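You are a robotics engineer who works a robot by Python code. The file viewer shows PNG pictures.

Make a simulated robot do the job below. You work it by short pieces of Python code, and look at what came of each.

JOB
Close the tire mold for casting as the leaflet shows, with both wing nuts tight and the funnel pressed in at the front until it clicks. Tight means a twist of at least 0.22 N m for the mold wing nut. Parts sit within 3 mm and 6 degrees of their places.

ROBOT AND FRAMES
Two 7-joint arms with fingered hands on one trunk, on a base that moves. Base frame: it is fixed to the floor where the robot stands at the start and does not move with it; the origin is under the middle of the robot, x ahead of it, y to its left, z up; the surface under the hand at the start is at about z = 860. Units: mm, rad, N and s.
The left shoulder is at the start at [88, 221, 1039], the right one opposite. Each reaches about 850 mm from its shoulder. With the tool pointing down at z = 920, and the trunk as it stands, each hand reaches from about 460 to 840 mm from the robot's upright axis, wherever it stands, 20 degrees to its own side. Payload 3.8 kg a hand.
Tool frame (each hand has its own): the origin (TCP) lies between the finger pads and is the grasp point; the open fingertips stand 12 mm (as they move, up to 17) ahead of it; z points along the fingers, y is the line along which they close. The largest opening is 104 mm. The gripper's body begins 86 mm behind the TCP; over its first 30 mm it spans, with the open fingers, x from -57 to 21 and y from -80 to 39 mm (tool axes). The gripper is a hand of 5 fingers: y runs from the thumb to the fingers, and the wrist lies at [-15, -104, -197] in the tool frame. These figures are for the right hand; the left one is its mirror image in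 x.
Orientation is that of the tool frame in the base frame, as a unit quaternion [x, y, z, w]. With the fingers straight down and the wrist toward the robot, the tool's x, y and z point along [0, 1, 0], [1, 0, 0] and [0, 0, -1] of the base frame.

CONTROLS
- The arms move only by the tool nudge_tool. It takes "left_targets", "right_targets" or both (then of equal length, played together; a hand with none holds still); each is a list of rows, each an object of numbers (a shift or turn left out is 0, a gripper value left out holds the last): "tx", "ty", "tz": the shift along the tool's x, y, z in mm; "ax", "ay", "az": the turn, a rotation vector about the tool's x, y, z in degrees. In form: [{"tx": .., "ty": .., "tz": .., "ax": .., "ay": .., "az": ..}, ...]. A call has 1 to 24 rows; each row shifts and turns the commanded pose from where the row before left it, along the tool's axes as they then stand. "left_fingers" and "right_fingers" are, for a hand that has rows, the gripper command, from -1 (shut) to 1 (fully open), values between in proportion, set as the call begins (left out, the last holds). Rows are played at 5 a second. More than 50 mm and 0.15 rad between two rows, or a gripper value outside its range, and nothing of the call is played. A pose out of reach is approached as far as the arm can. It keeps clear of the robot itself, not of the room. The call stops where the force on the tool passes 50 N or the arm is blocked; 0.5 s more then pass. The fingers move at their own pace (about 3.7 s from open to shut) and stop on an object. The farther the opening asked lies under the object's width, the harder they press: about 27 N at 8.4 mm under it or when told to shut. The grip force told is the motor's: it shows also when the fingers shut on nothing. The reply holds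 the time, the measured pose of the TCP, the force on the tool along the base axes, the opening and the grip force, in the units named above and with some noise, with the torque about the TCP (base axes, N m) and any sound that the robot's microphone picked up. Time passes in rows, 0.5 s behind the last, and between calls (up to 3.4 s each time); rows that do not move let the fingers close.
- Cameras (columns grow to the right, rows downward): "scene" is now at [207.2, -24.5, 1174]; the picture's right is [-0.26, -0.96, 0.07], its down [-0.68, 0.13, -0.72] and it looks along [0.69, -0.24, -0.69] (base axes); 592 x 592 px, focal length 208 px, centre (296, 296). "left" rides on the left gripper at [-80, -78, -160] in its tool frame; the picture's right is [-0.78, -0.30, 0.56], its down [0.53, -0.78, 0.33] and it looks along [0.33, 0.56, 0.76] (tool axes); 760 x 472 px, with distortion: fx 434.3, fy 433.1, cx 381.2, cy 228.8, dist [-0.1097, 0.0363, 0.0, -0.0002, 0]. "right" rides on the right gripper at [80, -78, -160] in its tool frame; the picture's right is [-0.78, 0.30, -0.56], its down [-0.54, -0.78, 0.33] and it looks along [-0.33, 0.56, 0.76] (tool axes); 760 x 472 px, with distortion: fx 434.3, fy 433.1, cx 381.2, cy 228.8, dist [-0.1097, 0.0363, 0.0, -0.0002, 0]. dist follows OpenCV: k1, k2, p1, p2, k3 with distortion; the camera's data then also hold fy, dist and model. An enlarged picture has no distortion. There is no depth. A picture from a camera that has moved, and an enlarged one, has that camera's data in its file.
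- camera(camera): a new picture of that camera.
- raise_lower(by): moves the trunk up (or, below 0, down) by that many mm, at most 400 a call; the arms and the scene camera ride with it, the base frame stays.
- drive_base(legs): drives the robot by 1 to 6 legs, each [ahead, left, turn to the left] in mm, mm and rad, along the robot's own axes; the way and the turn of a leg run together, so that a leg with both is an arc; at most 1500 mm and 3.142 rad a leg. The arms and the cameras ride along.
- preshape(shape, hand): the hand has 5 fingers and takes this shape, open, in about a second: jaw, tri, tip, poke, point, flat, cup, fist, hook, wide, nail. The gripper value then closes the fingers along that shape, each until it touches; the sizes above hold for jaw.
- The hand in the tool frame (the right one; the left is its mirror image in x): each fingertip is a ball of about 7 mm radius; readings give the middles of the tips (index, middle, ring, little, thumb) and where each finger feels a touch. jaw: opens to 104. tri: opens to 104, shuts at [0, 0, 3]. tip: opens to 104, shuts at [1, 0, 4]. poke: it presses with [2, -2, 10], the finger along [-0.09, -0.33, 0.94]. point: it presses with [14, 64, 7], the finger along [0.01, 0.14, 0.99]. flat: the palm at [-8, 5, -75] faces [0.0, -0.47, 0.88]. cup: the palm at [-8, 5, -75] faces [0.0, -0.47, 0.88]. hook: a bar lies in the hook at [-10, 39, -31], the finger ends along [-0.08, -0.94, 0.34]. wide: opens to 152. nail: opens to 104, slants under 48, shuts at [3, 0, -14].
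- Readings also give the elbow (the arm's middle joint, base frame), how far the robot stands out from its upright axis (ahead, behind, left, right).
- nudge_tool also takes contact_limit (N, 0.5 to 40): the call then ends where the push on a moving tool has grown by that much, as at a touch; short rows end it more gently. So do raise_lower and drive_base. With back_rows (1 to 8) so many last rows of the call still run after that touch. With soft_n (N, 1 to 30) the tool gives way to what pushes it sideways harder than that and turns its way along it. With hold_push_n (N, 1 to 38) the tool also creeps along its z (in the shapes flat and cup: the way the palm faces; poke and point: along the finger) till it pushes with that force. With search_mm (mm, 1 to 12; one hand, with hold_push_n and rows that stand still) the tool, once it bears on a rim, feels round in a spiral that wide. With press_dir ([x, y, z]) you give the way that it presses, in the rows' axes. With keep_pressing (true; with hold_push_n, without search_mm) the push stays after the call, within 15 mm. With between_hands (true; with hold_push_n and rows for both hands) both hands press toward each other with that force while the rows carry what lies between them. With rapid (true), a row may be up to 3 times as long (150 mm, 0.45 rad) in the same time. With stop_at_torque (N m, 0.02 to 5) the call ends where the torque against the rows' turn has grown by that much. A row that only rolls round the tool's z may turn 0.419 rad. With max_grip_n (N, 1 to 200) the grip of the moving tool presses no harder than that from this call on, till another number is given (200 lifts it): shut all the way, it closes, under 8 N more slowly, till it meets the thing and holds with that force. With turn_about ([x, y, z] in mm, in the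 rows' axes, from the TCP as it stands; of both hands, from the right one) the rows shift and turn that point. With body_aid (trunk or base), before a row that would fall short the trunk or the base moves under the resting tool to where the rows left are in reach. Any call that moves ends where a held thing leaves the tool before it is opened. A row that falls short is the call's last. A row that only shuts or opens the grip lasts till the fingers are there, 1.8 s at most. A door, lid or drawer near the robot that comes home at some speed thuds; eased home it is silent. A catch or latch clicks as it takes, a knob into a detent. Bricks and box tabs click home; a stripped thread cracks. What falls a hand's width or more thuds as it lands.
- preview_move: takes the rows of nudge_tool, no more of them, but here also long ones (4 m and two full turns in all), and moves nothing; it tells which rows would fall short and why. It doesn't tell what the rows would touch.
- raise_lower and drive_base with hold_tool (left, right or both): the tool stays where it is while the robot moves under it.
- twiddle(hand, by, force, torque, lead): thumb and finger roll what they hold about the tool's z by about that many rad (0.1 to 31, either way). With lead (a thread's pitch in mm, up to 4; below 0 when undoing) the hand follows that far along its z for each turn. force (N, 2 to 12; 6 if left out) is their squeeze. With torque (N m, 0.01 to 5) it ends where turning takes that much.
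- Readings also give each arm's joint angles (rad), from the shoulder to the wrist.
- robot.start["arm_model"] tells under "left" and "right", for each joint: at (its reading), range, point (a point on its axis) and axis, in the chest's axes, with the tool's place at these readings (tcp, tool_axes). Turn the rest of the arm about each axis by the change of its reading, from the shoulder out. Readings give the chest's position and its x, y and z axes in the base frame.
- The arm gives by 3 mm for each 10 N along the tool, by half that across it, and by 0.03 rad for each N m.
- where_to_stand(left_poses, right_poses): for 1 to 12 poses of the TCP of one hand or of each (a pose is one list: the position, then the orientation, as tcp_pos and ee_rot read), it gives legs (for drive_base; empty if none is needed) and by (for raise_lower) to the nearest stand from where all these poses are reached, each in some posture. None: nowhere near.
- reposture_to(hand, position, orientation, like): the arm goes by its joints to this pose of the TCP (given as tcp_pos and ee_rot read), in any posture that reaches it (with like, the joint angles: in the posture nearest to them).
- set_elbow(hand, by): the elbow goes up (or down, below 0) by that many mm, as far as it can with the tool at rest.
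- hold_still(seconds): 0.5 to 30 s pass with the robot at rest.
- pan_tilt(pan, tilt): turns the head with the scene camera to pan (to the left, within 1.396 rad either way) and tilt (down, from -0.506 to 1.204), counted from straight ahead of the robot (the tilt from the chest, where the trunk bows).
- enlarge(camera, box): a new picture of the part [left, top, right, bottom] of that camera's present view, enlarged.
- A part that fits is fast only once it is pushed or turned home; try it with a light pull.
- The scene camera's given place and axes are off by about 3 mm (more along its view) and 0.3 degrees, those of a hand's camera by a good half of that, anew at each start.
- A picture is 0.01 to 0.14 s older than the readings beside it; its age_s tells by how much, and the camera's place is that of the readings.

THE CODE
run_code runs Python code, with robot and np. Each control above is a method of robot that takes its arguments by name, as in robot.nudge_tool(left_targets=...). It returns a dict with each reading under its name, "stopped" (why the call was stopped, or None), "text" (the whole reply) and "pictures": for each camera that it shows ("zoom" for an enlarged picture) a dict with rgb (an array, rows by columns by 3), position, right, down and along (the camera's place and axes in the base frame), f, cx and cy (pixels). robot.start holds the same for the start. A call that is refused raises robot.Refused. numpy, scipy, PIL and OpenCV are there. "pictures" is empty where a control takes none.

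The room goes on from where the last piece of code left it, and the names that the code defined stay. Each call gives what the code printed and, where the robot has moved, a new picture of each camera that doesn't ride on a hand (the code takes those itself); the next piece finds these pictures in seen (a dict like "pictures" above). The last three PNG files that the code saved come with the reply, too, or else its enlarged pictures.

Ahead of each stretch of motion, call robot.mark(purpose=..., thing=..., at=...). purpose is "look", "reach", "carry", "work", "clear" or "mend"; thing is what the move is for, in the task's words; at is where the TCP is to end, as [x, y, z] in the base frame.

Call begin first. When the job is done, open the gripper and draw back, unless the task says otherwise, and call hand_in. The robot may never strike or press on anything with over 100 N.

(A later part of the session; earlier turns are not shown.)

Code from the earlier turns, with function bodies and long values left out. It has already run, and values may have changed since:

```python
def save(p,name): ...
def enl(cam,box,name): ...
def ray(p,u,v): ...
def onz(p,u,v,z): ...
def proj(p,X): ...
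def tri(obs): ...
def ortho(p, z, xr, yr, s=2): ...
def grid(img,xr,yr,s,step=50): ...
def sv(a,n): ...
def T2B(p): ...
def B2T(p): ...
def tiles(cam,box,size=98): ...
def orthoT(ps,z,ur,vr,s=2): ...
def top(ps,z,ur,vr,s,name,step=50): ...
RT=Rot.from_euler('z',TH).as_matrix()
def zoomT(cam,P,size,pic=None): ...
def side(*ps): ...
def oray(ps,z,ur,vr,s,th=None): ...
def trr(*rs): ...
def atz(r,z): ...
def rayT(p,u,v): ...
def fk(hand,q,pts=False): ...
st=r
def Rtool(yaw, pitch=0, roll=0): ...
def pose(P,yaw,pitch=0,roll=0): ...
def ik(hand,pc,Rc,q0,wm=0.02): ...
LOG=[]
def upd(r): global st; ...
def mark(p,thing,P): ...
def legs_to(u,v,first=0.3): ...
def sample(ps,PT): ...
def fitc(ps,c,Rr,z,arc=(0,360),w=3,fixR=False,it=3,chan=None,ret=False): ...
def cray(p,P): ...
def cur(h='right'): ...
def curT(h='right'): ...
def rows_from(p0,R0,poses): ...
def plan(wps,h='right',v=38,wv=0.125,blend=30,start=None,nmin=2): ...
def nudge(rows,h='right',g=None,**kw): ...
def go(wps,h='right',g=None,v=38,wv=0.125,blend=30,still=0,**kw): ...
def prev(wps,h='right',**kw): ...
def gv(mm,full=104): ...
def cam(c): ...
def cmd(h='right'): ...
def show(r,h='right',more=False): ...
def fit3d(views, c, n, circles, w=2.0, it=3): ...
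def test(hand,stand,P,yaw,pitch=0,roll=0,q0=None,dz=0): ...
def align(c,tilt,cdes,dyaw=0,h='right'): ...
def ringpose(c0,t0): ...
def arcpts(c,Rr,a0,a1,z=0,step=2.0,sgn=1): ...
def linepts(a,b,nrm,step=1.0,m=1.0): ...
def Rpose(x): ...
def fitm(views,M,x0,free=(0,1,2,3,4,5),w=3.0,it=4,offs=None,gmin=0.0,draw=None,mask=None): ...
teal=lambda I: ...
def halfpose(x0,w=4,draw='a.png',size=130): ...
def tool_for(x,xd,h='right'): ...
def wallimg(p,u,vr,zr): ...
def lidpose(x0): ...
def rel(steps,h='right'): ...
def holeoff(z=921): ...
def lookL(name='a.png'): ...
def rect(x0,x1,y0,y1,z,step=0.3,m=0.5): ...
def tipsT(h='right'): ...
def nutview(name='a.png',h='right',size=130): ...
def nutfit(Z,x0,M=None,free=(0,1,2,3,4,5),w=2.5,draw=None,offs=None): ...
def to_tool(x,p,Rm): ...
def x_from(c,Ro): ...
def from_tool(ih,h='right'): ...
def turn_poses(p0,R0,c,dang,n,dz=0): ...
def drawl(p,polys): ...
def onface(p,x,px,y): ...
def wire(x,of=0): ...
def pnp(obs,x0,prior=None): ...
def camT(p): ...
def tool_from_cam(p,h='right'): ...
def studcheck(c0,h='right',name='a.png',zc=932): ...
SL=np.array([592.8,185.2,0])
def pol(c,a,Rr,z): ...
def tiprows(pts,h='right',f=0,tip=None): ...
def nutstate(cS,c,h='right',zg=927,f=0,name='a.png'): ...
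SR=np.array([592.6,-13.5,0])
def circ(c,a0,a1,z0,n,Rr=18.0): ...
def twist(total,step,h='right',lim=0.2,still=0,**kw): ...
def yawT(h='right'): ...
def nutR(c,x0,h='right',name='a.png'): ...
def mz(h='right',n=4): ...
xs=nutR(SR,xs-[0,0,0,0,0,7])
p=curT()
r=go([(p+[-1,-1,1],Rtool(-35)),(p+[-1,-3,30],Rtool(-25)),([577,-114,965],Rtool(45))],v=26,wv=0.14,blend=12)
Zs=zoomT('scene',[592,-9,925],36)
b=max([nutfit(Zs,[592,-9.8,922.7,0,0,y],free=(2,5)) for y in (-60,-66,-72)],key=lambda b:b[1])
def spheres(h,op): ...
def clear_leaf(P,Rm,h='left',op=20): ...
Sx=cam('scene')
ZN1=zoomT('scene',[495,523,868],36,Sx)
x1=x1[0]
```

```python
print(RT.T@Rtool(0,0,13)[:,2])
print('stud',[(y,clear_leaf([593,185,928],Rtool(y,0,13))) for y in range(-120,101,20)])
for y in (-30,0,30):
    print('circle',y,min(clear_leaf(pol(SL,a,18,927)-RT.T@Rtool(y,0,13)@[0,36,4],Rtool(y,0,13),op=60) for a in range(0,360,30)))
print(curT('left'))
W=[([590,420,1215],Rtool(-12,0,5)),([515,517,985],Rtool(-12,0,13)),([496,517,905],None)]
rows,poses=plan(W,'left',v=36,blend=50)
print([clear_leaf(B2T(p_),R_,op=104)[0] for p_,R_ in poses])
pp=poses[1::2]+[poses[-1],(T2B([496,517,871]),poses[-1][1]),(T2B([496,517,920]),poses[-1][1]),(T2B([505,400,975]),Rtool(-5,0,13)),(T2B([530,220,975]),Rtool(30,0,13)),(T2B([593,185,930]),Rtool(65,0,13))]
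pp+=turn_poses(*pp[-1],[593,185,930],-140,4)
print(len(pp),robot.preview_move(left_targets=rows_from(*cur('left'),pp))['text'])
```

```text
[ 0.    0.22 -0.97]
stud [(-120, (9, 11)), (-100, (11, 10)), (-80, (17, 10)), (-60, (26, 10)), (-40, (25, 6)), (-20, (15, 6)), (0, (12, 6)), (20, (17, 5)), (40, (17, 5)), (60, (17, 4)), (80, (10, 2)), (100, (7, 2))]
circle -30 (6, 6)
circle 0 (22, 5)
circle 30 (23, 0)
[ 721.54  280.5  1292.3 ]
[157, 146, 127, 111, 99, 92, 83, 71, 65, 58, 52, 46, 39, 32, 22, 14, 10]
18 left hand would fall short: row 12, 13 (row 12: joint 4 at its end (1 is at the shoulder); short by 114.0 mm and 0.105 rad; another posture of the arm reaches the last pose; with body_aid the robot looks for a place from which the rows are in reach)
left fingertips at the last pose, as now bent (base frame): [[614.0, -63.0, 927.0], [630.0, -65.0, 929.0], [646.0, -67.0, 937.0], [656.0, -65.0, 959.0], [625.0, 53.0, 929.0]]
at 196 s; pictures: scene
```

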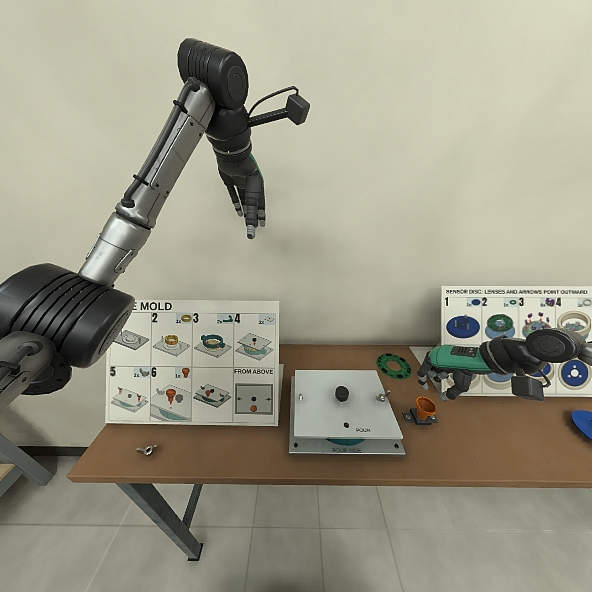

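```python
WC=[([505,517,915],None),([560,470,1005],Rtool(-12,0,13)),([575,260,1015],Rtool(20,0,13)),([593,185,975],Rtool(60,0,13)),([593,185,947],None)]
rc,pc=plan(WC,'left',v=32,blend=35,start=(T2B([496,517,871]),Rtool(-12,0,13)))
print(len(rc),[clear_leaf(B2T(p_),R_,op=20)[0] for p_,R_ in pc])
pp=poses[2::3]+[poses[-1],(T2B([496,517,871]),poses[-1][1])]+pc[1::2]+[(T2B([593,185,930]),Rtool(60,0,13))]
pp+=turn_poses(*pp[-1],[593,185,930],-140,3)
tx=robot.preview_move(left_targets=rows_from(*cur('left'),pp))['text']; print(len(pp),tx)
if tx.startswith('every row'):
    mark('reach','near wing nut',[496,517,871])
    r=upd(robot.preshape(shape='tip',hand='left')); show(r,'left')
    r=go(W,'left',v=36,blend=50,g=gv(34)); show(r,'left',more=True)
    Lx=cam('left'); Zl=zoomT('left',[496,517,872],120,Lx); save(Zl,'a.png'); save(Lx,'b.png')
```

```text
20 [33, 40, 42, 42, 41, 39, 38, 37, 35, 33, 32, 31, 28, 22, 17, 13, 13, 18, 20, 19]
21 every row is in reach
left fingertips at the last pose, as now bent (base frame): [[609.0, -62.0, 927.0], [625.0, -66.0, 930.0], [640.0, -69.0, 937.0], [651.0, -67.0, 959.0], [631.0, 53.0, 929.0]]
t 196.5 stop None | T [ 721.47  280.37 1292.4 ] yaw 0.8 z [-0.002, 0.001, -1.0] F [-0.32 -0.63 -0.4 ] M [0.006, 0.013, -0.01] gap 97.6 grip 0.0
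t 200.4 stop None | T [498.88 518.23 906.1 ] yaw -12.3 z [0.046, 0.213, -0.976] F [-0.25  0.76 -0.1 ] M [-0.016, -0.016, -0.01] gap 33.9 grip 0.1
    left joints allow a turn about the tool's z of : [3.84, -1.222]
   q [0.764, 1.719, -1.22, 2.454, 0.511, -0.833, 0.935] tips [[-0.2, 24.1, 3.0], [8.9, -3.5, -47.2], [24.7, -7.1, -55.2], [37.0, -8.0, -62.2], [-0.1, -25.4, 3.3]] base [148.02 199.09] -17.25 chest [ 137.93  193.91 1226.8 ] elbow [ 166.85  708.12 1242.  ]
at 200 s; pictures: scene, a.png, b.png
```

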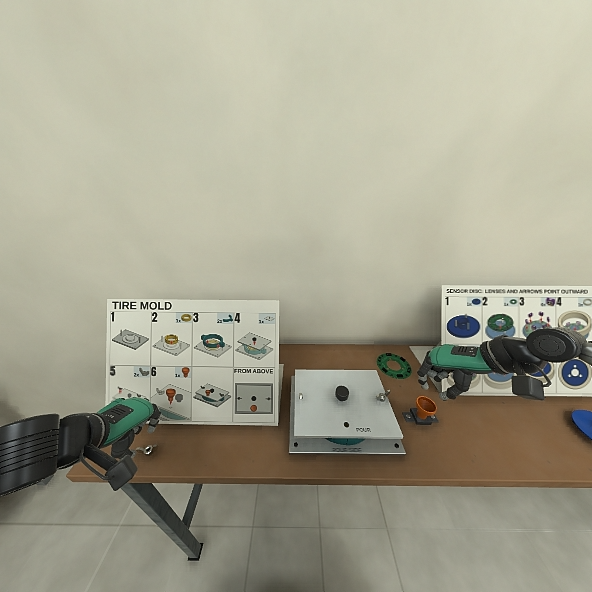

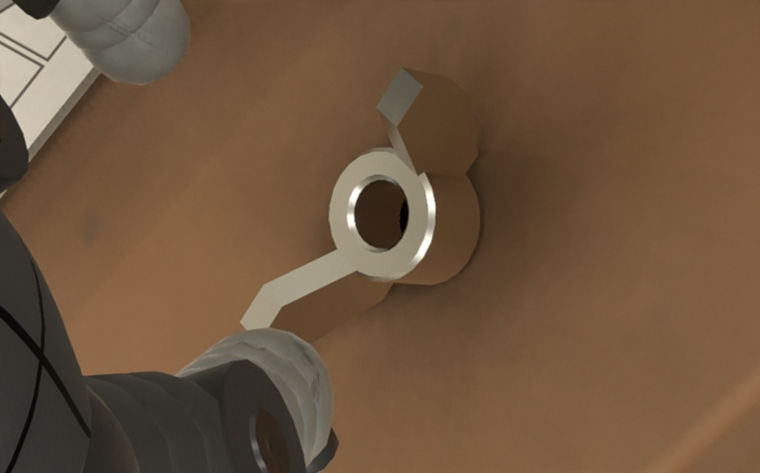

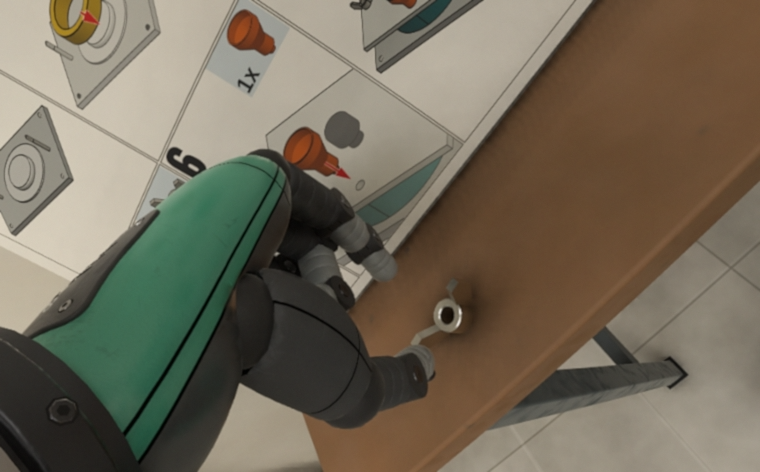

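```python
a=nutfit(Zl,np.r_[atz(rayT(Zl,381,214),871),0,0,100],free=(0,1,5)); b=nutfit(Zl,a[0],w=1.2); print(a,b)
xN=(a[0]+b[0])/2; xN[3:5]=0
Rm=Rtool(-4,0,13); off=RT.T@Rm@[-0.3,-0.3,3.3]
G=np.r_[xN[:2],868.3]-off; print(G,B2T(cmd('left')))
rows,_=plan([(G+[0,0,20],Rm),(G+[0,0,3],Rm)],'left',v=10,blend=6,start=(cmd('left'),cur('left')[1]))
r=nudge(rows+[{'tz':0.0}],'left'); show(r,'left',more=True)
Lx=cam('left'); Zl=zoomT('left',xN[:3],130,Lx); xN=nutfit(Zl,xN,w=2); print(xN); xN=xN[0]
tp,Rt=tool_from_cam(Zl,'left'); print('tool',tp,'mid',tp+Rt@np.array(st['left_fingertips'])[[0,4]].mean(0)); sv(drawl(Zl,wire(xN)),'a.png')
```

```text
(array([497.86, 515.66, 871.  ,   0.  ,   0.  ,  99.99]), 0.79, 263) (array([495.95, 513.9 , 874.16,  -1.28,   0.43,  99.17]), 0.88, 262)
[497.17 514.31 871.58] [496.64 518.57 905.43]
t 201.7 stop None | T [498.   514.78 875.  ] yaw -3.9 z [0.019, 0.227, -0.974] F [ 0.43 -1.65 -0.4 ] M [-0.012, 0.038, 0.0] gap 33.9 grip 0.1
    left joints allow a turn about the tool's z of : [4.014, -1.222]
   q [0.721, 1.597, -1.271, 2.421, 0.337, -0.99, 1.143] tips [[-0.2, 24.1, 3.0], [8.9, -3.5, -47.2], [24.7, -7.1, -55.2], [37.0, -8.0, -62.2], [-0.1, -25.4, 3.3]] base [148.02 199.09] -17.25 chest [ 137.9   194.01 1226.7 ] elbow [ 190.76  709.58 1216.1 ]
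(array([491.79, 508.09, 880.08,  -1.19,   1.88,  96.84]), 0.77, 231)
tool [498.42 513.79 875.4 ] mid [497.81 514.42 872.3 ]
at 202 s; pictures: scene, a.png
```

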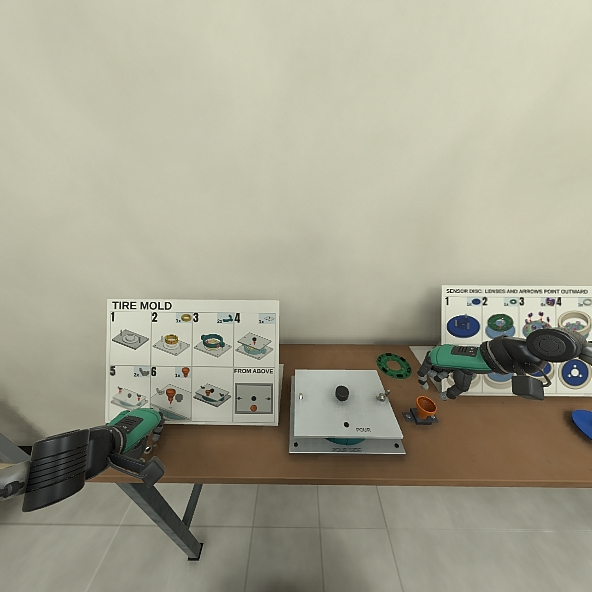

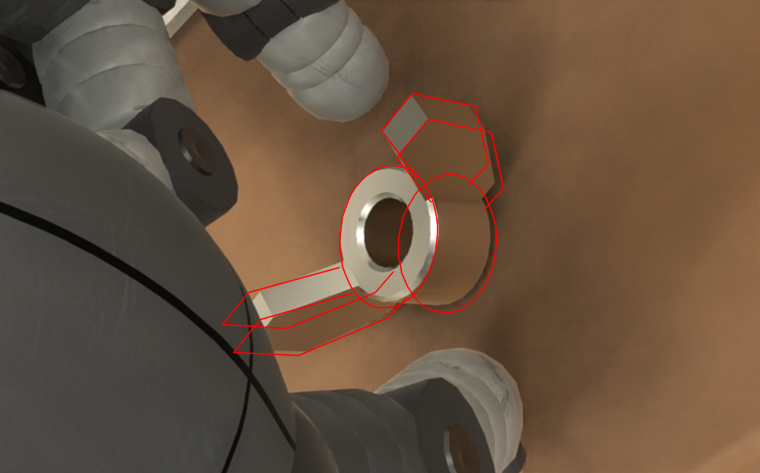

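```python
oL=[((-20,2,10.1),(428,119)),((-20,-2,10.1),(413,95)),((-14,-2,10.1),(383,131)),((-14,2,10.1),(399,155)),((0,0,0),(389,233)),((14,2,10.1),(273,317)),((14,-2,10.1),(260,290))]
c=pnp([(Zl,0,oL)],[497,514,872,0,0,100]); print(c, atz(rayT(Zl,389,233),872))
xN=c[0].copy(); xN[:3]=(xN[:3]+atz(rayT(Zl,389,233),871.5))/2; print(xN)
mid=tp+Rt@[-0.3,-0.3,3.3]; d=np.r_[xN[:2],xN[2]-3.8]-mid; print(d)
assert np.abs(d[:2]).max()<3 and -6<d[2]<0
r=nudge(rel([d*0.6,d],'left'),'left',contact_limit=3)
r=nudge([{'tz':0.0}]*2,'left',g=-1,max_grip_n=9); show(r,'left',more=True)
Zg0=nutview('a.png','left',100)
```

```text
(array([495.22, 512.05, 873.87,  -1.76,   1.78,  98.38]), np.float64(0.057995839609075825)) [496.26 513.46 872.  ]
[495.89 512.95 872.68  -1.76   1.78  98.38]
[-2.26 -1.34 -3.24]
t 202.5 stop None | T [495.91 514.42 872.1 ] yaw -4.0 z [0.021, 0.23, -0.973] F [-1.2   0.14  2.8 ] M [-0.013, 0.006, 0.01] gap 33.9 grip 0.0
    left_touch : [[-3.0, 26.2, 11.9], None, None, None, [-4.4, -27.8, 12.5]]
    left joints allow a turn about the tool's z of : [4.014, -1.222]
t 204.4 stop None | T [495.71 514.04 871.9 ] yaw -3.9 z [0.018, 0.23, -0.973] F [ 0.28 -0.17  2.84] M [0.0, 0.0, 0.01] gap 10.7 grip 5.7
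    left_touch : [[0.2, 6.5, 6.3], None, None, None, [2.0, -9.1, 2.6]]
    left joints allow a turn about the tool's z of : [4.014, -1.222]
   q [0.714, 1.593, -1.276, 2.421, 0.321, -0.991, 1.154] tips [[-0.8, 8.4, 4.0], [9.0, -4.4, -53.9], [25.0, -6.7, -60.0], [35.8, -7.7, -65.8], [0.3, -13.6, 2.1]] base [148.02 199.09] -17.25 chest [ 137.8   193.66 1226.8 ] elbow [ 189.01  708.17 1209.  ]
at 204 s; pictures: scene, a.png
```

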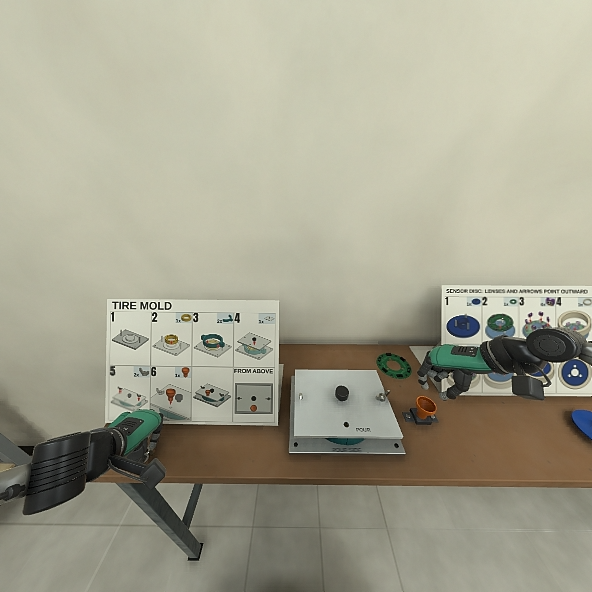

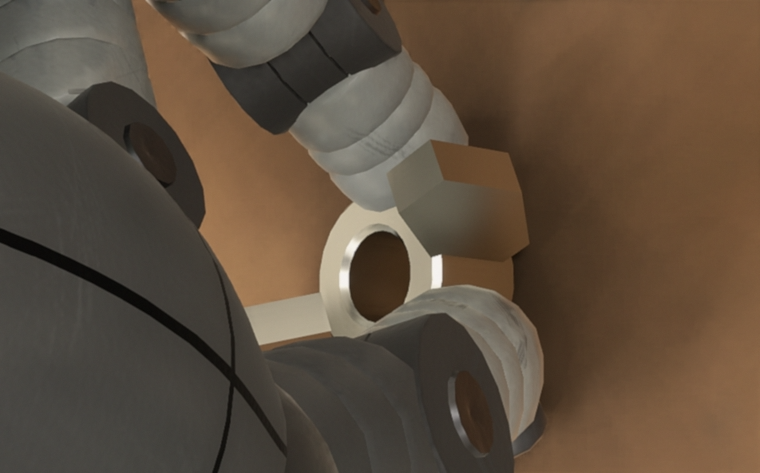

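```python
oL=[((-20,2,10.1),(444,180)),((-20,-2,10.1),(431,139)),((-14,-2,10.1),(388,172)),((-14,2,10.1),(401,213)),((-20,2,0),(523,192)),((-20,-2,0),(509,153)),((-12,2,-9),(529,244)),((0,0,0),(376,273))]
c=pnp([(Zg0,0,oL)],[495,513,873,0,0,90]); print(c,tool_from_cam(Zg0,'left')[0])
mark('carry','near wing nut',[593,185,930])
p=curT('left'); r=go([(p+[1,0,14],None)],'left',v=6); show(r,'left',more=True)
Zg1=nutview('a.png','left',100)
```

```text
(array([494.49, 518.68, 871.96,  -0.25,   1.63,  83.96]), np.float64(0.05457106922525184)) [496.61 513.55 874.05]
t 205.7 stop None | T [496.28 513.6  886.2 ] yaw -3.9 z [0.017, 0.229, -0.973] F [ 0.44 -0.07 -0.2 ] M [-0.013, 0.006, 0.01] gap 10.3 grip 3.5
    left_touch : [[0.3, 6.4, 3.5], None, None, None, [1.8, -8.4, 3.8]]
    left joints allow a turn about the tool's z of : [4.014, -1.745]
   q [0.731, 1.614, -1.253, 2.447, 0.368, -1.004, 1.131] tips [[-0.6, 10.2, 4.1], [8.0, -3.2, -56.4], [25.1, -4.5, -62.8], [37.5, -6.5, -68.5], [0.3, -13.6, 2.1]] base [148.02 199.09] -17.25 chest [ 138.02  193.94 1226.7 ] elbow [ 190.67  709.86 1218.5 ]
at 206 s; pictures: scene, a.png
```

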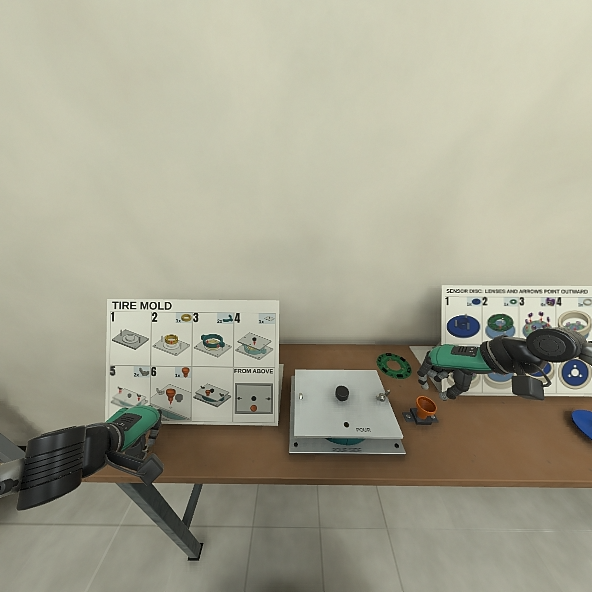

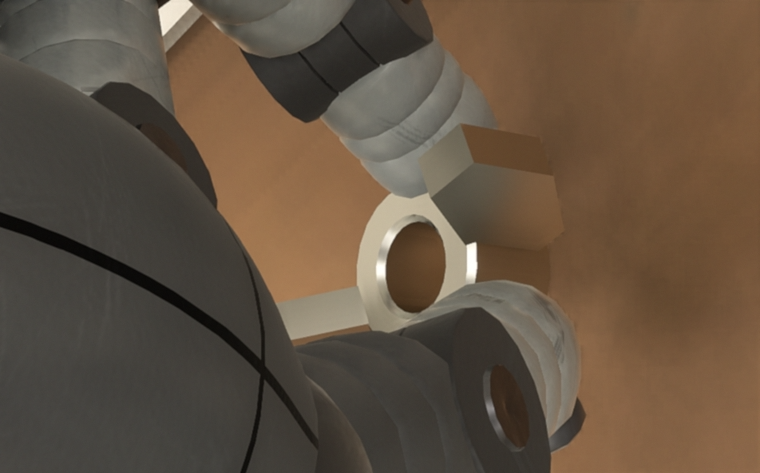

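```python
oL=[((-20,2,10.1),(474,162)),((-20,-2,10.1),(460,123)),((-14,-2,10.1),(418,160)),((-14,2,10.1),(432,199)),((-20,2,0),(554,177)),((-20,-2,0),(540,137)),((-12,2,-9),(563,232)),((0,0,0),(413,264))]
c=pnp([(Zg1,0,oL)],c[0]+[0,0,14,0,0,0]); tp,Rt=tool_from_cam(Zg1,'left'); IH=(Rt.T@(c[0][:3]-tp),Rt.T@Rpose(c[0])); print(c,IH[0])
xn=from_tool(IH,'left'); xd=np.array([593,184.3,946,0,0,xn[5]+60]); P,Rm=tool_for(xn,xd,'left'); print(P,RT.T@Rm[:,2])
WC=[([505,515,915],None),([560,470,1005],Rtool(-8,0,13)),([572,260,1015],Rtool(20,0,13)),(P+[0,0,28],Rm),(P,None)]
rc,pc=plan(WC,'left',v=28,blend=35); print(len(rc),[clear_leaf(B2T(p_),R_,op=14)[0] for p_,R_ in pc])
print([clear_leaf(B2T(p_),R_,op=14)[0] for p_,R_ in turn_poses(T2B(P-[0,0,18]),Rm,xd[:3],-150,10)])
tx=robot.preview_move(left_targets=rc[:24])['text']; print(tx)
if tx.startswith('every row'):
    r=go(WC,'left',v=28,blend=35); show(r,'left',more=True)
    Lx=cam('left'); Zl=zoomT('left',[593,184.3,937],100,Lx); Zs=zoomT('scene',[592,188,935],30); Rr=cam('right')
    tp,Rt=tool_from_cam(Zl,'left'); xn=x_from(tp+Rt@IH[0],Rt@IH[1]); print(xn)
    sv(drawl(Zl,wire(xn)),'c.png'); save(Zl,'a.png'); save(Zs,'b.png')
```

```text
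(array([494.95, 515.89, 883.78,  -1.42,   2.69,  86.  ]), np.float64(0.09087883618049258)) [ 3.77 -2.22  3.88]
[598.02 183.44 948.87] [-0.19  0.18 -0.97]
20 [41, 45, 45, 44, 43, 42, 41, 40, 39, 38, 37, 36, 35, 30, 22, 16, 16, 22, 25, 23]
[21, 22, 20, 20, 23, 28, 35, 32, 25, 19]
every row is in reach
left fingertips at the last pose, as now bent (base frame): [[634.0, -5.0, 944.0], [625.0, -20.0, 1004.0], [614.0, -10.0, 1015.0], [606.0, -3.0, 1024.0], [614.0, -19.0, 944.0]]
t 210.2 stop None | T [599.35 181.81 949.5 ] yaw 55.9 z [-0.187, 0.182, -0.965] F [-0.69  0.2   0.5 ] M [-0.007, -0.044, -0.01] gap 9.2 grip 4.1
    left_touch : [[0.7, 4.6, 4.3], None, None, None, [2.3, -8.7, 3.8]]
    left joints allow a turn about the tool's z of : [3.665, -0.698]
   q [1.599, -0.061, -1.791, 1.293, 1.225, -1.993, 2.197] tips [[-0.6, 10.2, 4.1], [7.9, -3.1, -57.6], [24.5, -4.6, -64.8], [37.2, -5.8, -69.8], [-0.1, -14.1, 3.2]] base [147.99 199.18] -17.25 chest [ 137.52  194.83 1228.5 ] elbow [ 459.09  372.39 1206.5 ]
[594.42 183.66 945.91   0.14  -0.06 145.89]
at 210 s; pictures: scene, c.png, a.png, b.png
```

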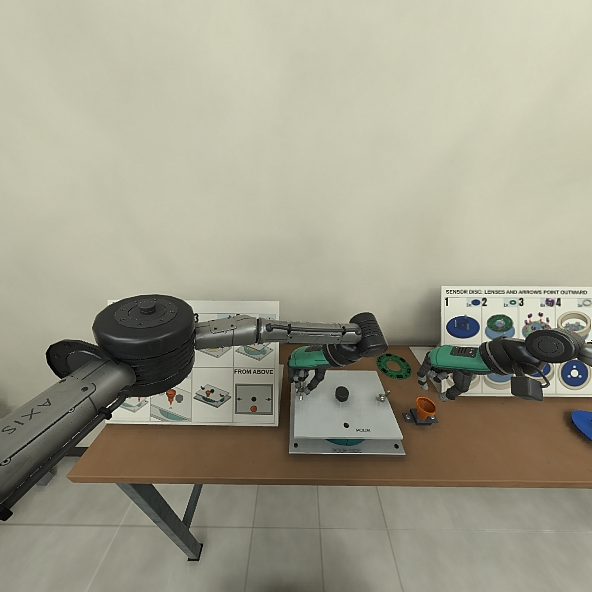

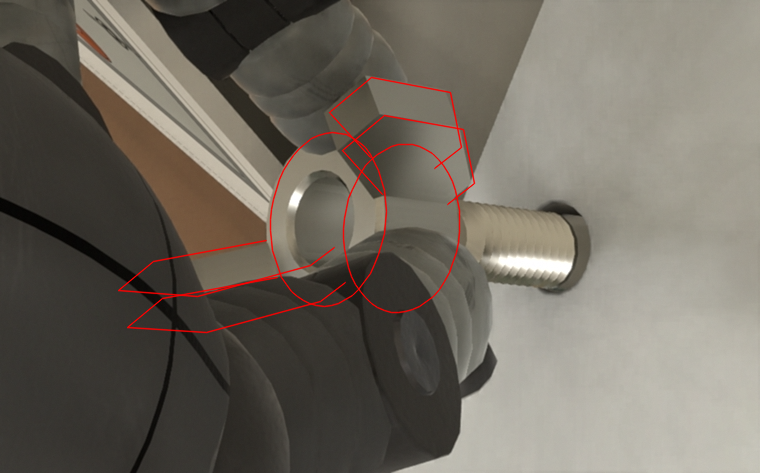

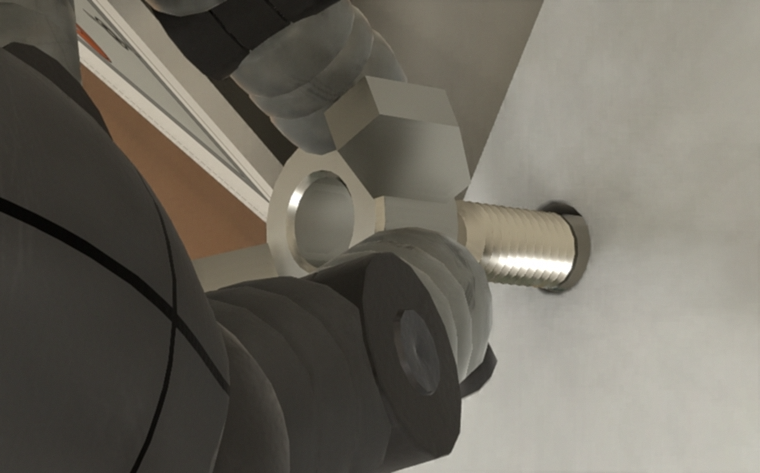

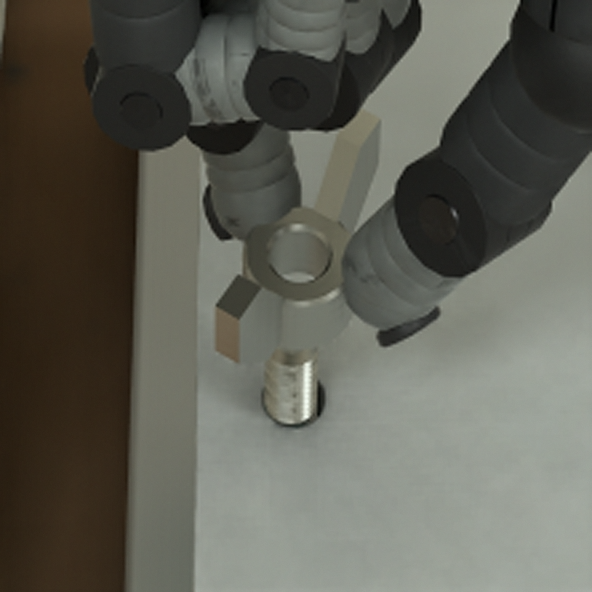

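```python
d=B2T(Zl['position'])[:2]-[593,184]; a0=np.degrees(np.arctan2(d[1],d[0]))
hL=fitc(Zl,atz(rayT(Zl,560,247),913.3),4.75,913.3,arc=(a0-85,a0+85),w=1.5,fixR=True,chan=[1,1,1]); hS=fitc(Zs,atz(rayT(Zs,293,399),913.3),4.75,913.3,arc=(95,265),w=1.5,fixR=True,chan=[1,1,1]); print(hL,hS)
oL=[((-20,2,10.1),(378,113)),((-20,-2,10.1),(365,75)),((-14,-2,10.1),(325,112)),((-14,2,10.1),(338,150)),((-20,2,0),(459,127)),((-20,-2,0),(446,90)),((-12,2,-9),(470,183)),((0,0,0),(321,221))]
oS=[((0,0,0),(298,253)),((14,-2,10.1),(240,275)),((14,2,10.1),(260,287)),((20,-2,10.1),(216,305)),((20,2,10.1),(237,318)),((20,-2,0),(217,351)),((20,2,0),(238,364)),((-20,-2,10.1),(364,111)),((-20,2,10.1),(381,121))]
c=pnp([(Zl,0,oL),(Zs,hS[0]-hL[0],oS)],xn); print(c); xn=c[0]
bot=xn[:3]+Rpose(xn)@[0,0,-10]; print('bottom-hole',bot-hL[0])
IH=(Rt.T@(xn[:3]-tp),Rt.T@Rpose(xn)); print(IH[0])
```

```text
(array([594.83, 182.33, 913.3 ]), 4.75, 1.0, 85) (array([590.6 , 188.43, 913.3 ]), 4.75, 1.0, 85)
(array([594.7 , 181.73, 948.07,   0.44,   0.01, 147.48]), np.float64(0.15709259366336845))
bottom-hole [-0.13 -0.52 24.77]
[ 3.08 -3.56  1.39]
at 210 s; pictures: none, as the robot has not moved
```

```python
def checkL(name='a.png'):
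    Lx=cam('left'); Zl=zoomT('left',[594,183,930],100,Lx); Zs=zoomT('scene',[592,188,930],30)
    tp,Rt=tool_from_cam(Zl,'left'); xn=x_from(tp+Rt@IH[0],Rt@IH[1])
    d=B2T(Zl['position'])[:2]-[593,184]; a0=np.degrees(np.arctan2(d[1],d[0]))
    h1=fitc(Zl,hL[0],4.75,913.3,arc=(a0-70,a0+70),w=2.5,fixR=True,chan=[1,1,1]); h2=fitc(Zs,hS[0],4.75,913.3,arc=(110,250),w=1.5,fixR=True,chan=[1,1,1])
    xr=xn.copy(); xr[:3]+=h2[0]-h1[0]
    b=nutfit(Zs,xr,free=(0,1),w=1.5)
    print(h1,h2,'\nnut',xn,'rel L',(xn[:3]-h1[0]),'rel S',b[0][:3]-h2[0],b[1])
    sv(side(drawl(Zl,wire(xn)),drawl(Zs,wire(b[0]))[60:533]),name); return xn[:3]-h1[0],b[0][:3]-h2[0],xn
r=nudge(rel([[0.3,0.6,-2.5],[0.5,1.0,-5.5],[0.5,1.0,-7],[0.5,1.0,-7]],'left'),'left')
dl,ds,xn=checkL()
```

```text
t 211.2 stop None | T [599.27 183.99 941.1 ] yaw 56.2 z [-0.188, 0.181, -0.965] F [ 0.41 -0.6   0.9 ] M [-0.003, -0.022, -0.01] gap 9.9 grip 3.6
    left_touch : [[1.1, 5.0, 4.4], None, None, None, [1.7, -8.8, 3.7]]
    left joints allow a turn about the tool's z of : [3.665, -0.698]
(array([594.29, 183.76, 913.3 ]), 4.75, 0.48, 56) (array([590.65, 188.44, 913.3 ]), 4.75, 1.0, 70) 
nut [594.68 182.13 939.74   0.41   0.08 147.85] rel L [ 0.39 -1.64 26.44] rel S [ 0.3   0.32 26.44] 0.77
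at 211 s; pictures: scene, a.png
```

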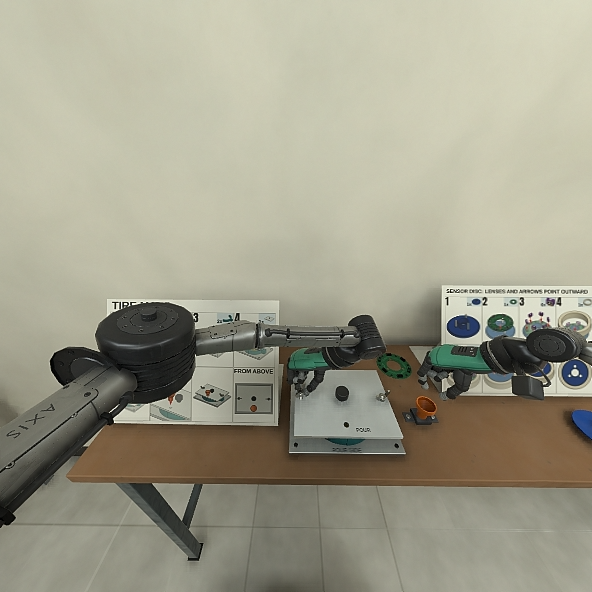

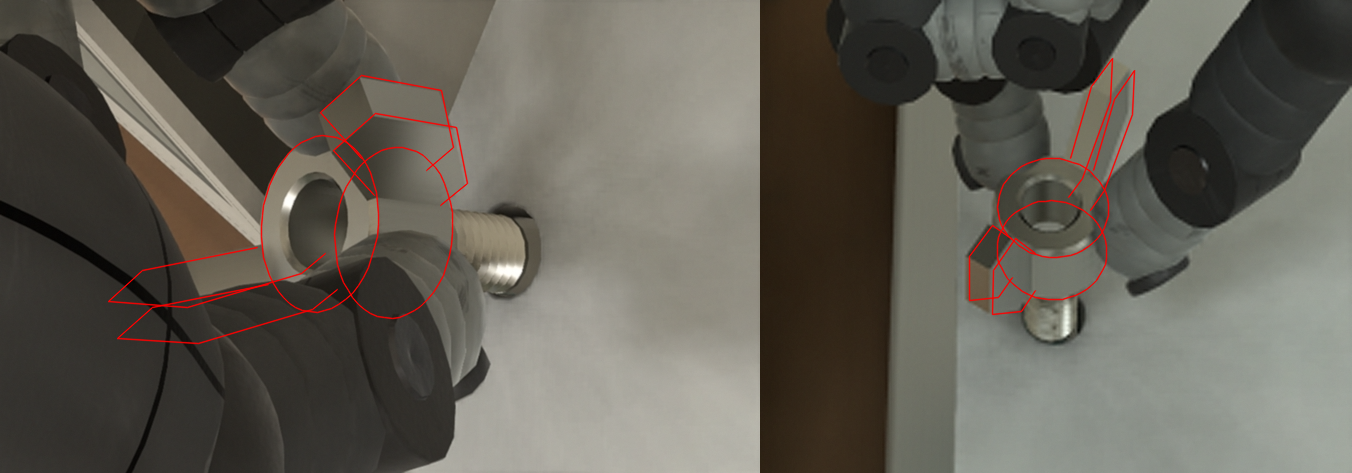

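```python
r=nudge(rel([[0,0,-z] for z in (1.5,3,4.8,6.8,8.6,10,11.2,12.2,13.2)],'left'),'left',contact_limit=2.5)
dl,ds,xn=checkL()
```

```text
t 213.8 stop stopped in row 9 (left hand): the force on the tool changed by as much as was asked; the commanded pose now lies on the row's line, as far along as the tool got | T [598.92 182.82 929.5 ] yaw 56.2 z [-0.188, 0.181, -0.965] F [-1.11 -0.78  1.8 ] M [-0.009, 0.029, 0.01] gap 10.5 grip 4.7
    left_touch : [[0.4, 4.3, 3.8], None, None, None, [1.9, -9.5, 5.0]]
    left joints allow a turn about the tool's z of : [3.665, -0.698]
    stopped in row 9 (left hand) : the force on the tool changed by as much as was asked; the commanded pose now lies on the row's line, as far along as the tool got
(array([593.34, 183.1 , 913.3 ]), 4.75, 0.58, 65) (array([588.83, 187.48, 913.3 ]), 4.75, 0.61, 67) 
nut [594.9  181.73 929.1    0.47  -0.01 147.91] rel L [ 1.56 -1.37 15.8 ] rel S [ 1.34  1.08 15.8 ] 0.66
at 214 s; pictures: scene, a.png
```

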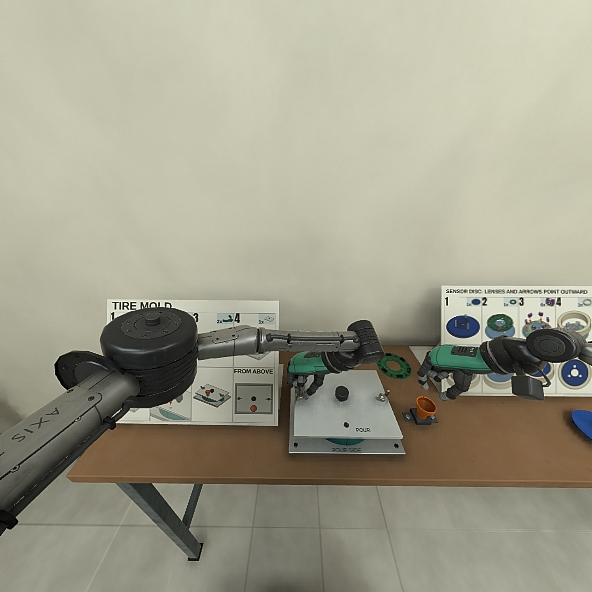

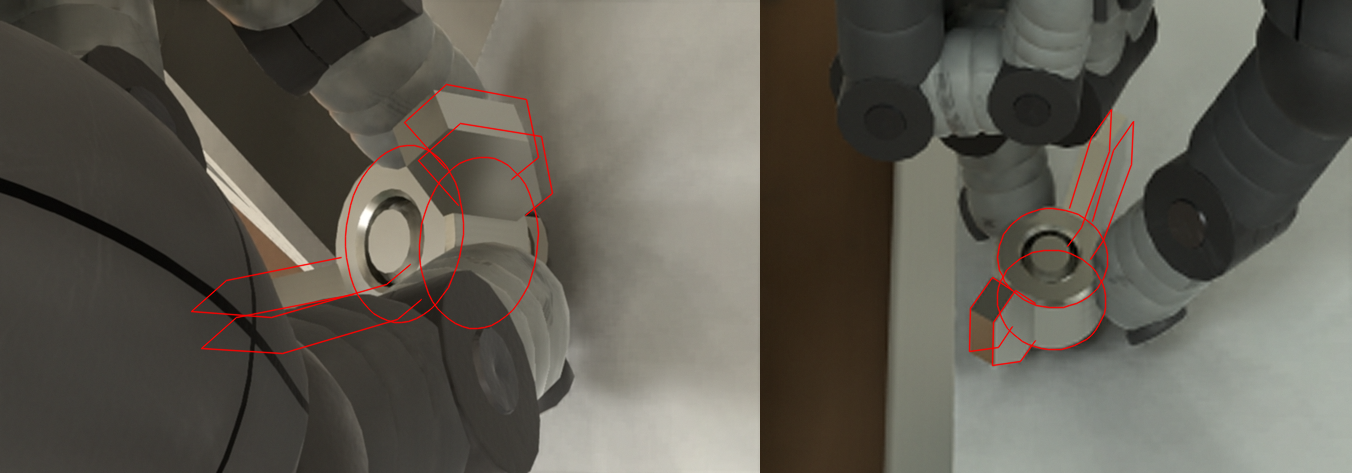

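```python
p0,R0=cur('left'); c=curT('left')+RT.T@R0@np.array([3.7,-3.0,1.0]); print(c)
rows=rows_from(p0,R0,turn_poses(p0,R0,c,-140,17))
pd=[float(v) for v in R0.T@[0,0,-1.]]
mark('work','left wing nut',[593,184.5,928])
r=nudge(rows,'left',hold_push_n=2.5,press_dir=pd,stop_at_torque=0.15); show(r,'left',more=True)
Zl=zoomT('left',[594,183,927],100); Zs=zoomT('scene',[592,188,930],36); sv(side(Zl,Zs['rgb'][60:533]),'a.png')
```

```text
[594.07 182.47 929.34]
t 217.7 stop None | T [586.95 180.51 927.1 ] yaw -83.7 z [0.252, -0.02, -0.967] F [-7.1   1.79  2.2 ] M [0.054, 0.028, 0.08] gap 10.1 grip 8.9
    left_touch : [[-2.0, 2.6, 3.0], None, None, None, [1.2, -9.8, 4.3]]
    left joints allow a turn about the tool's z of : [0.0, 0.0]
   q [2.012, 0.487, -2.313, 1.932, 1.436, -0.225, -0.026] tips [[-1.7, 7.2, 3.0], [7.8, -3.3, -57.9], [26.0, -5.2, -64.9], [36.9, -5.6, -70.0], [-2.6, -14.0, 2.7]] base [148.02 199.09] -17.25 chest [ 135.02  194.44 1227.6 ] elbow [ 427.89  535.75 1304.3 ]
at 218 s; pictures: scene, a.png
```

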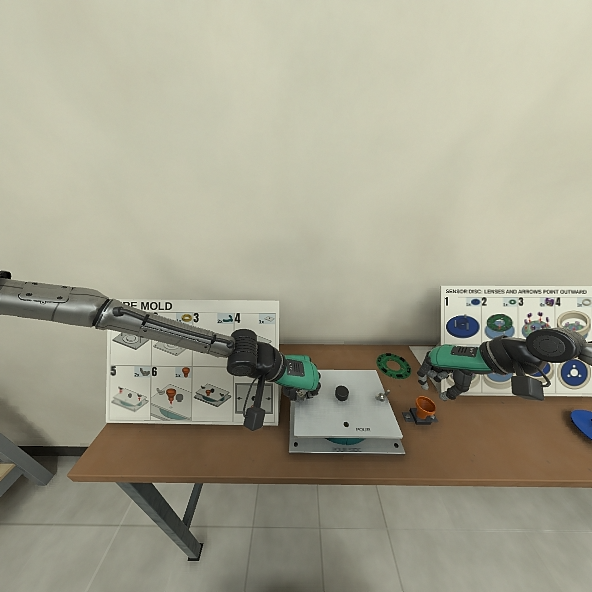

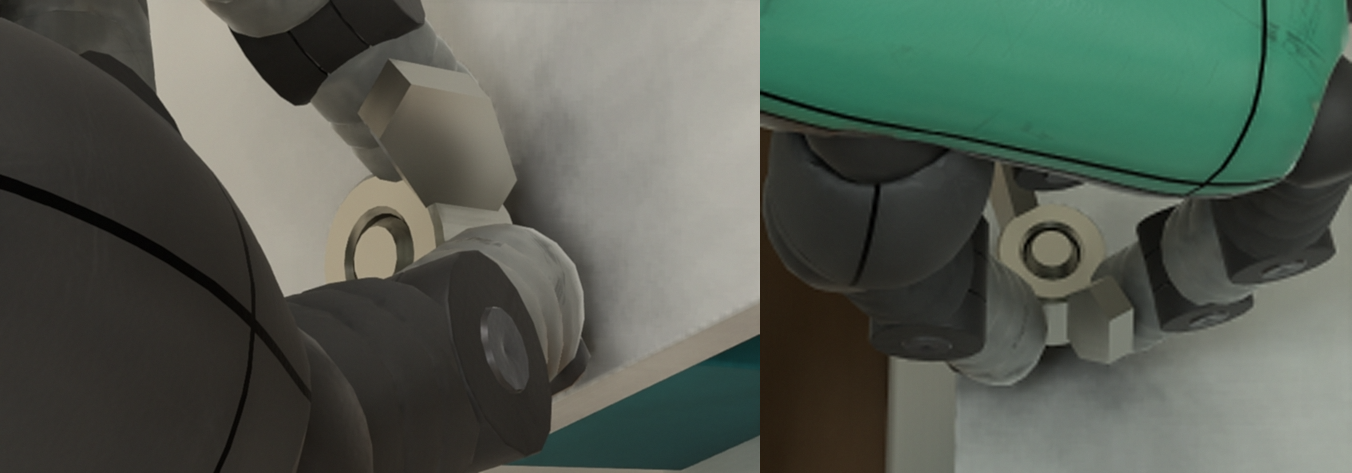

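```python
SL=np.array([593.5,183.3,0]); cSL=np.array([591.3,188.9])
p=curT('left')
W=[(p+[0,0,3],Rtool(-76,0,13)),(SL+[-3,0,937],Rtool(10,0,13))]
rc,pc=plan(W,'left',wv=0.14,blend=20); print([clear_leaf(B2T(p_),R_,op=60)[0] for p_,R_ in pc])
tx=robot.preview_move(left_targets=rc)['text']; print(tx)
assert tx.startswith('every row')
r=go(W,'left',g=gv(60),wv=0.14,blend=20,max_grip_n=9); show(r,'left',more=True)
Lx=cam('left'); Zl=zoomT('left',SL+[0,0,928],120,Lx); Zs=zoomT('scene',[592,188,925],36)
a=max([nutfit(Zl,[593.5+d0,183.3+d1,928.6,0,0,y],free=(0,1,5),w=1.5) for y in (15,22,30) for d0 in (-1,1) for d1 in (-1,1)],key=lambda b:b[1]); print(a)
sv(side(drawl(Zl,wire(a[0])),Zs['rgb'][60:533]),'a.png'); print(tipsT('left')[[0,4]],B2T(cmd('left')),tool_from_cam(Zl,'left')[0])
```

```text
[11, 13, 17, 21, 25, 29, 27, 23, 20, 18, 17, 18, 19, 20]
every row is in reach
left fingertips at the last pose, as now bent (base frame): [[628.0, -12.0, 933.0], [617.0, -14.0, 995.0], [617.0, 2.0, 1006.0], [618.0, 11.0, 1013.0], [607.0, -10.0, 933.0]]
t 220.9 stop None | T [593.88 181.82 937.1 ] yaw 10.1 z [-0.037, 0.224, -0.974] F [ 0.6  -0.23 -0.6 ] M [-0.013, 0.006, 0.02] gap 59.2 grip 0.1
    left joints allow a turn about the tool's z of : [3.316, -1.745]
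   q [1.693, 0.192, -1.881, 1.785, 0.96, -1.609, 1.756] tips [[-0.1, 36.4, 3.5], [8.8, -4.0, -47.1], [24.6, -7.0, -55.4], [37.0, -7.9, -62.3], [0.3, -38.2, 2.6]] base [148.02 199.09] -17.25 chest [ 137.27  194.96 1226.  ] elbow [ 464.38  447.71 1230.3 ]
(array([591.57, 183.18, 928.6 ,   0.  ,   0.  ,  28.15]), 0.88, 263)
[[629.61 188.87 933.76]
 [556.12 176.01 934.54]] [594.05 182.86 936.49] [593.85 182.49 936.9 ]
at 221 s; pictures: scene, a.png
```

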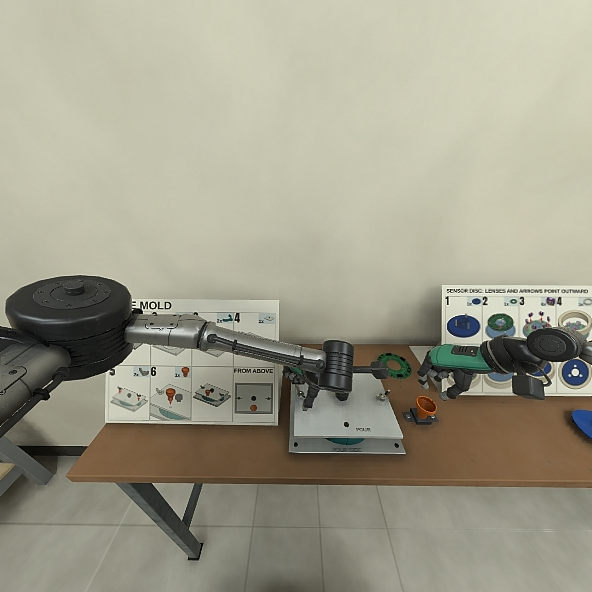

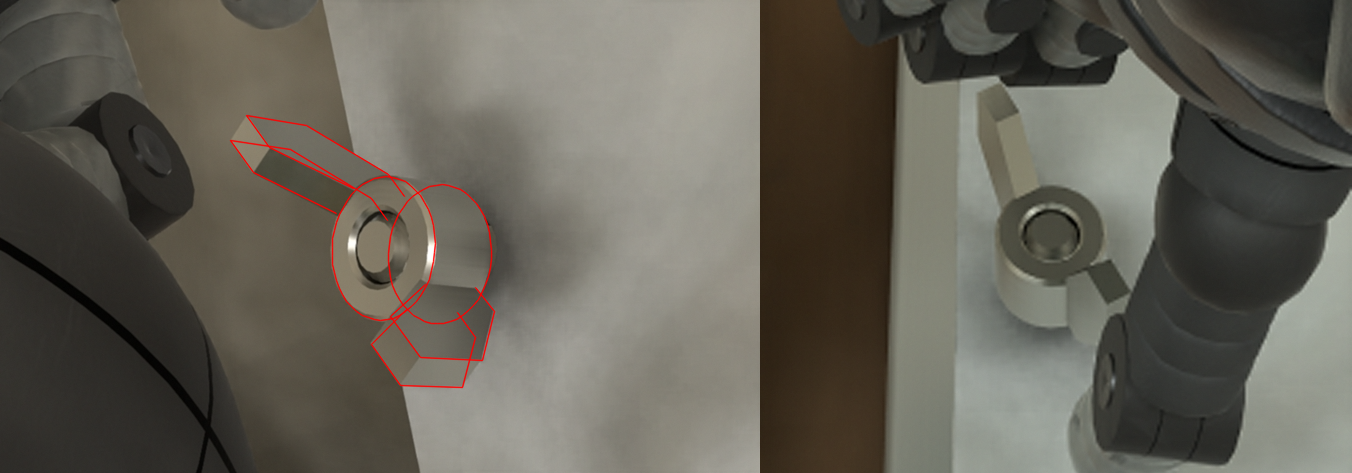

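```python
def nutstate(cS,c,h='right',zg=927,f=0,name='a.png'):
    t=tipsT(h)[f]; d=t[:2]-c[:2]; ang=np.degrees(np.arctan2(d[1],d[0])); rad=np.linalg.norm(d)
    Zs=zoomT('scene',np.r_[cS,925],36); best=None
    for yw in ang-25+np.array([0,-12,12,-25,25,-45,-70,-100,-130]):
        for z in (zg+0.7,zg-0.7):
            try: b=nutfit(Zs,[cS[0],cS[1],z,0,0,yw],free=(2,5),w=2)
            except Exception: continue
            if best is None or b[1]*b[2]>best[1]*best[2]: best=b
    F=B2T(st.get(h+'_mean force',st[h+'_ft_force']))
    print('tip ang %.0f r %.1f z %.1f'%(ang,rad,t[2]),'| nut z %.2f yaw %.1f q %.2f'%(best[0][2],best[0][5]%180,best[1]),'| torque %.3f'%((d[0]*F[1]-d[1]*F[0])/1000))
    Zr=zoomT(h,np.r_[c[:2],928],130)
    sv(side(Zr,drawl(Zs,wire(best[0]))[60:533]),name); return best[0]
SL=np.array([592.2,183.5,0]); TIP=[0,35.5,3.7]
pts=[pol(SL,-6,32,933),pol(SL,-30,24,932.6),pol(SL,-62,17.5,932.3)]+[pol(SL,-62-30*k,17.0,932.3-1.25*max(0,k-2)/12) for k in range(1,22)]
r=nudge(tiprows(pts,'left',tip=TIP),'left',max_grip_n=200); show(r,'left',more=True)
xs=nutstate(cSL,SL,'left',zg=925.8)
```

```text
t 226.2 stop None | T [571.61 184.99 937.6 ] yaw 10.1 z [-0.026, 0.224, -0.974] F [-4.15  3.07 11.2 ] M [0.109, -0.238, 0.11] gap 47.7 grip 0.1
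    left_touch : [[-1.7, 25.7, 10.1], None, None, None, None]
    left joints allow a turn about the tool's z of : [4.189, -1.745]
   q [1.691, 0.197, -1.885, 1.859, 0.953, -1.653, 1.815] tips [[1.6, 23.4, 2.6], [9.0, -3.9, -47.5], [24.6, -7.0, -55.4], [37.0, -7.9, -62.3], [0.3, -38.2, 2.6]] base [147.84 199.34] -17.13 chest [ 134.5   195.74 1226.5 ] elbow [ 466.08  447.32 1230.  ]
tip ang 75 r 8.0 z 935.8 | nut z 926.18 yaw 100.6 q 0.61 | torque 0.038
at 227 s; pictures: scene, a.png
```

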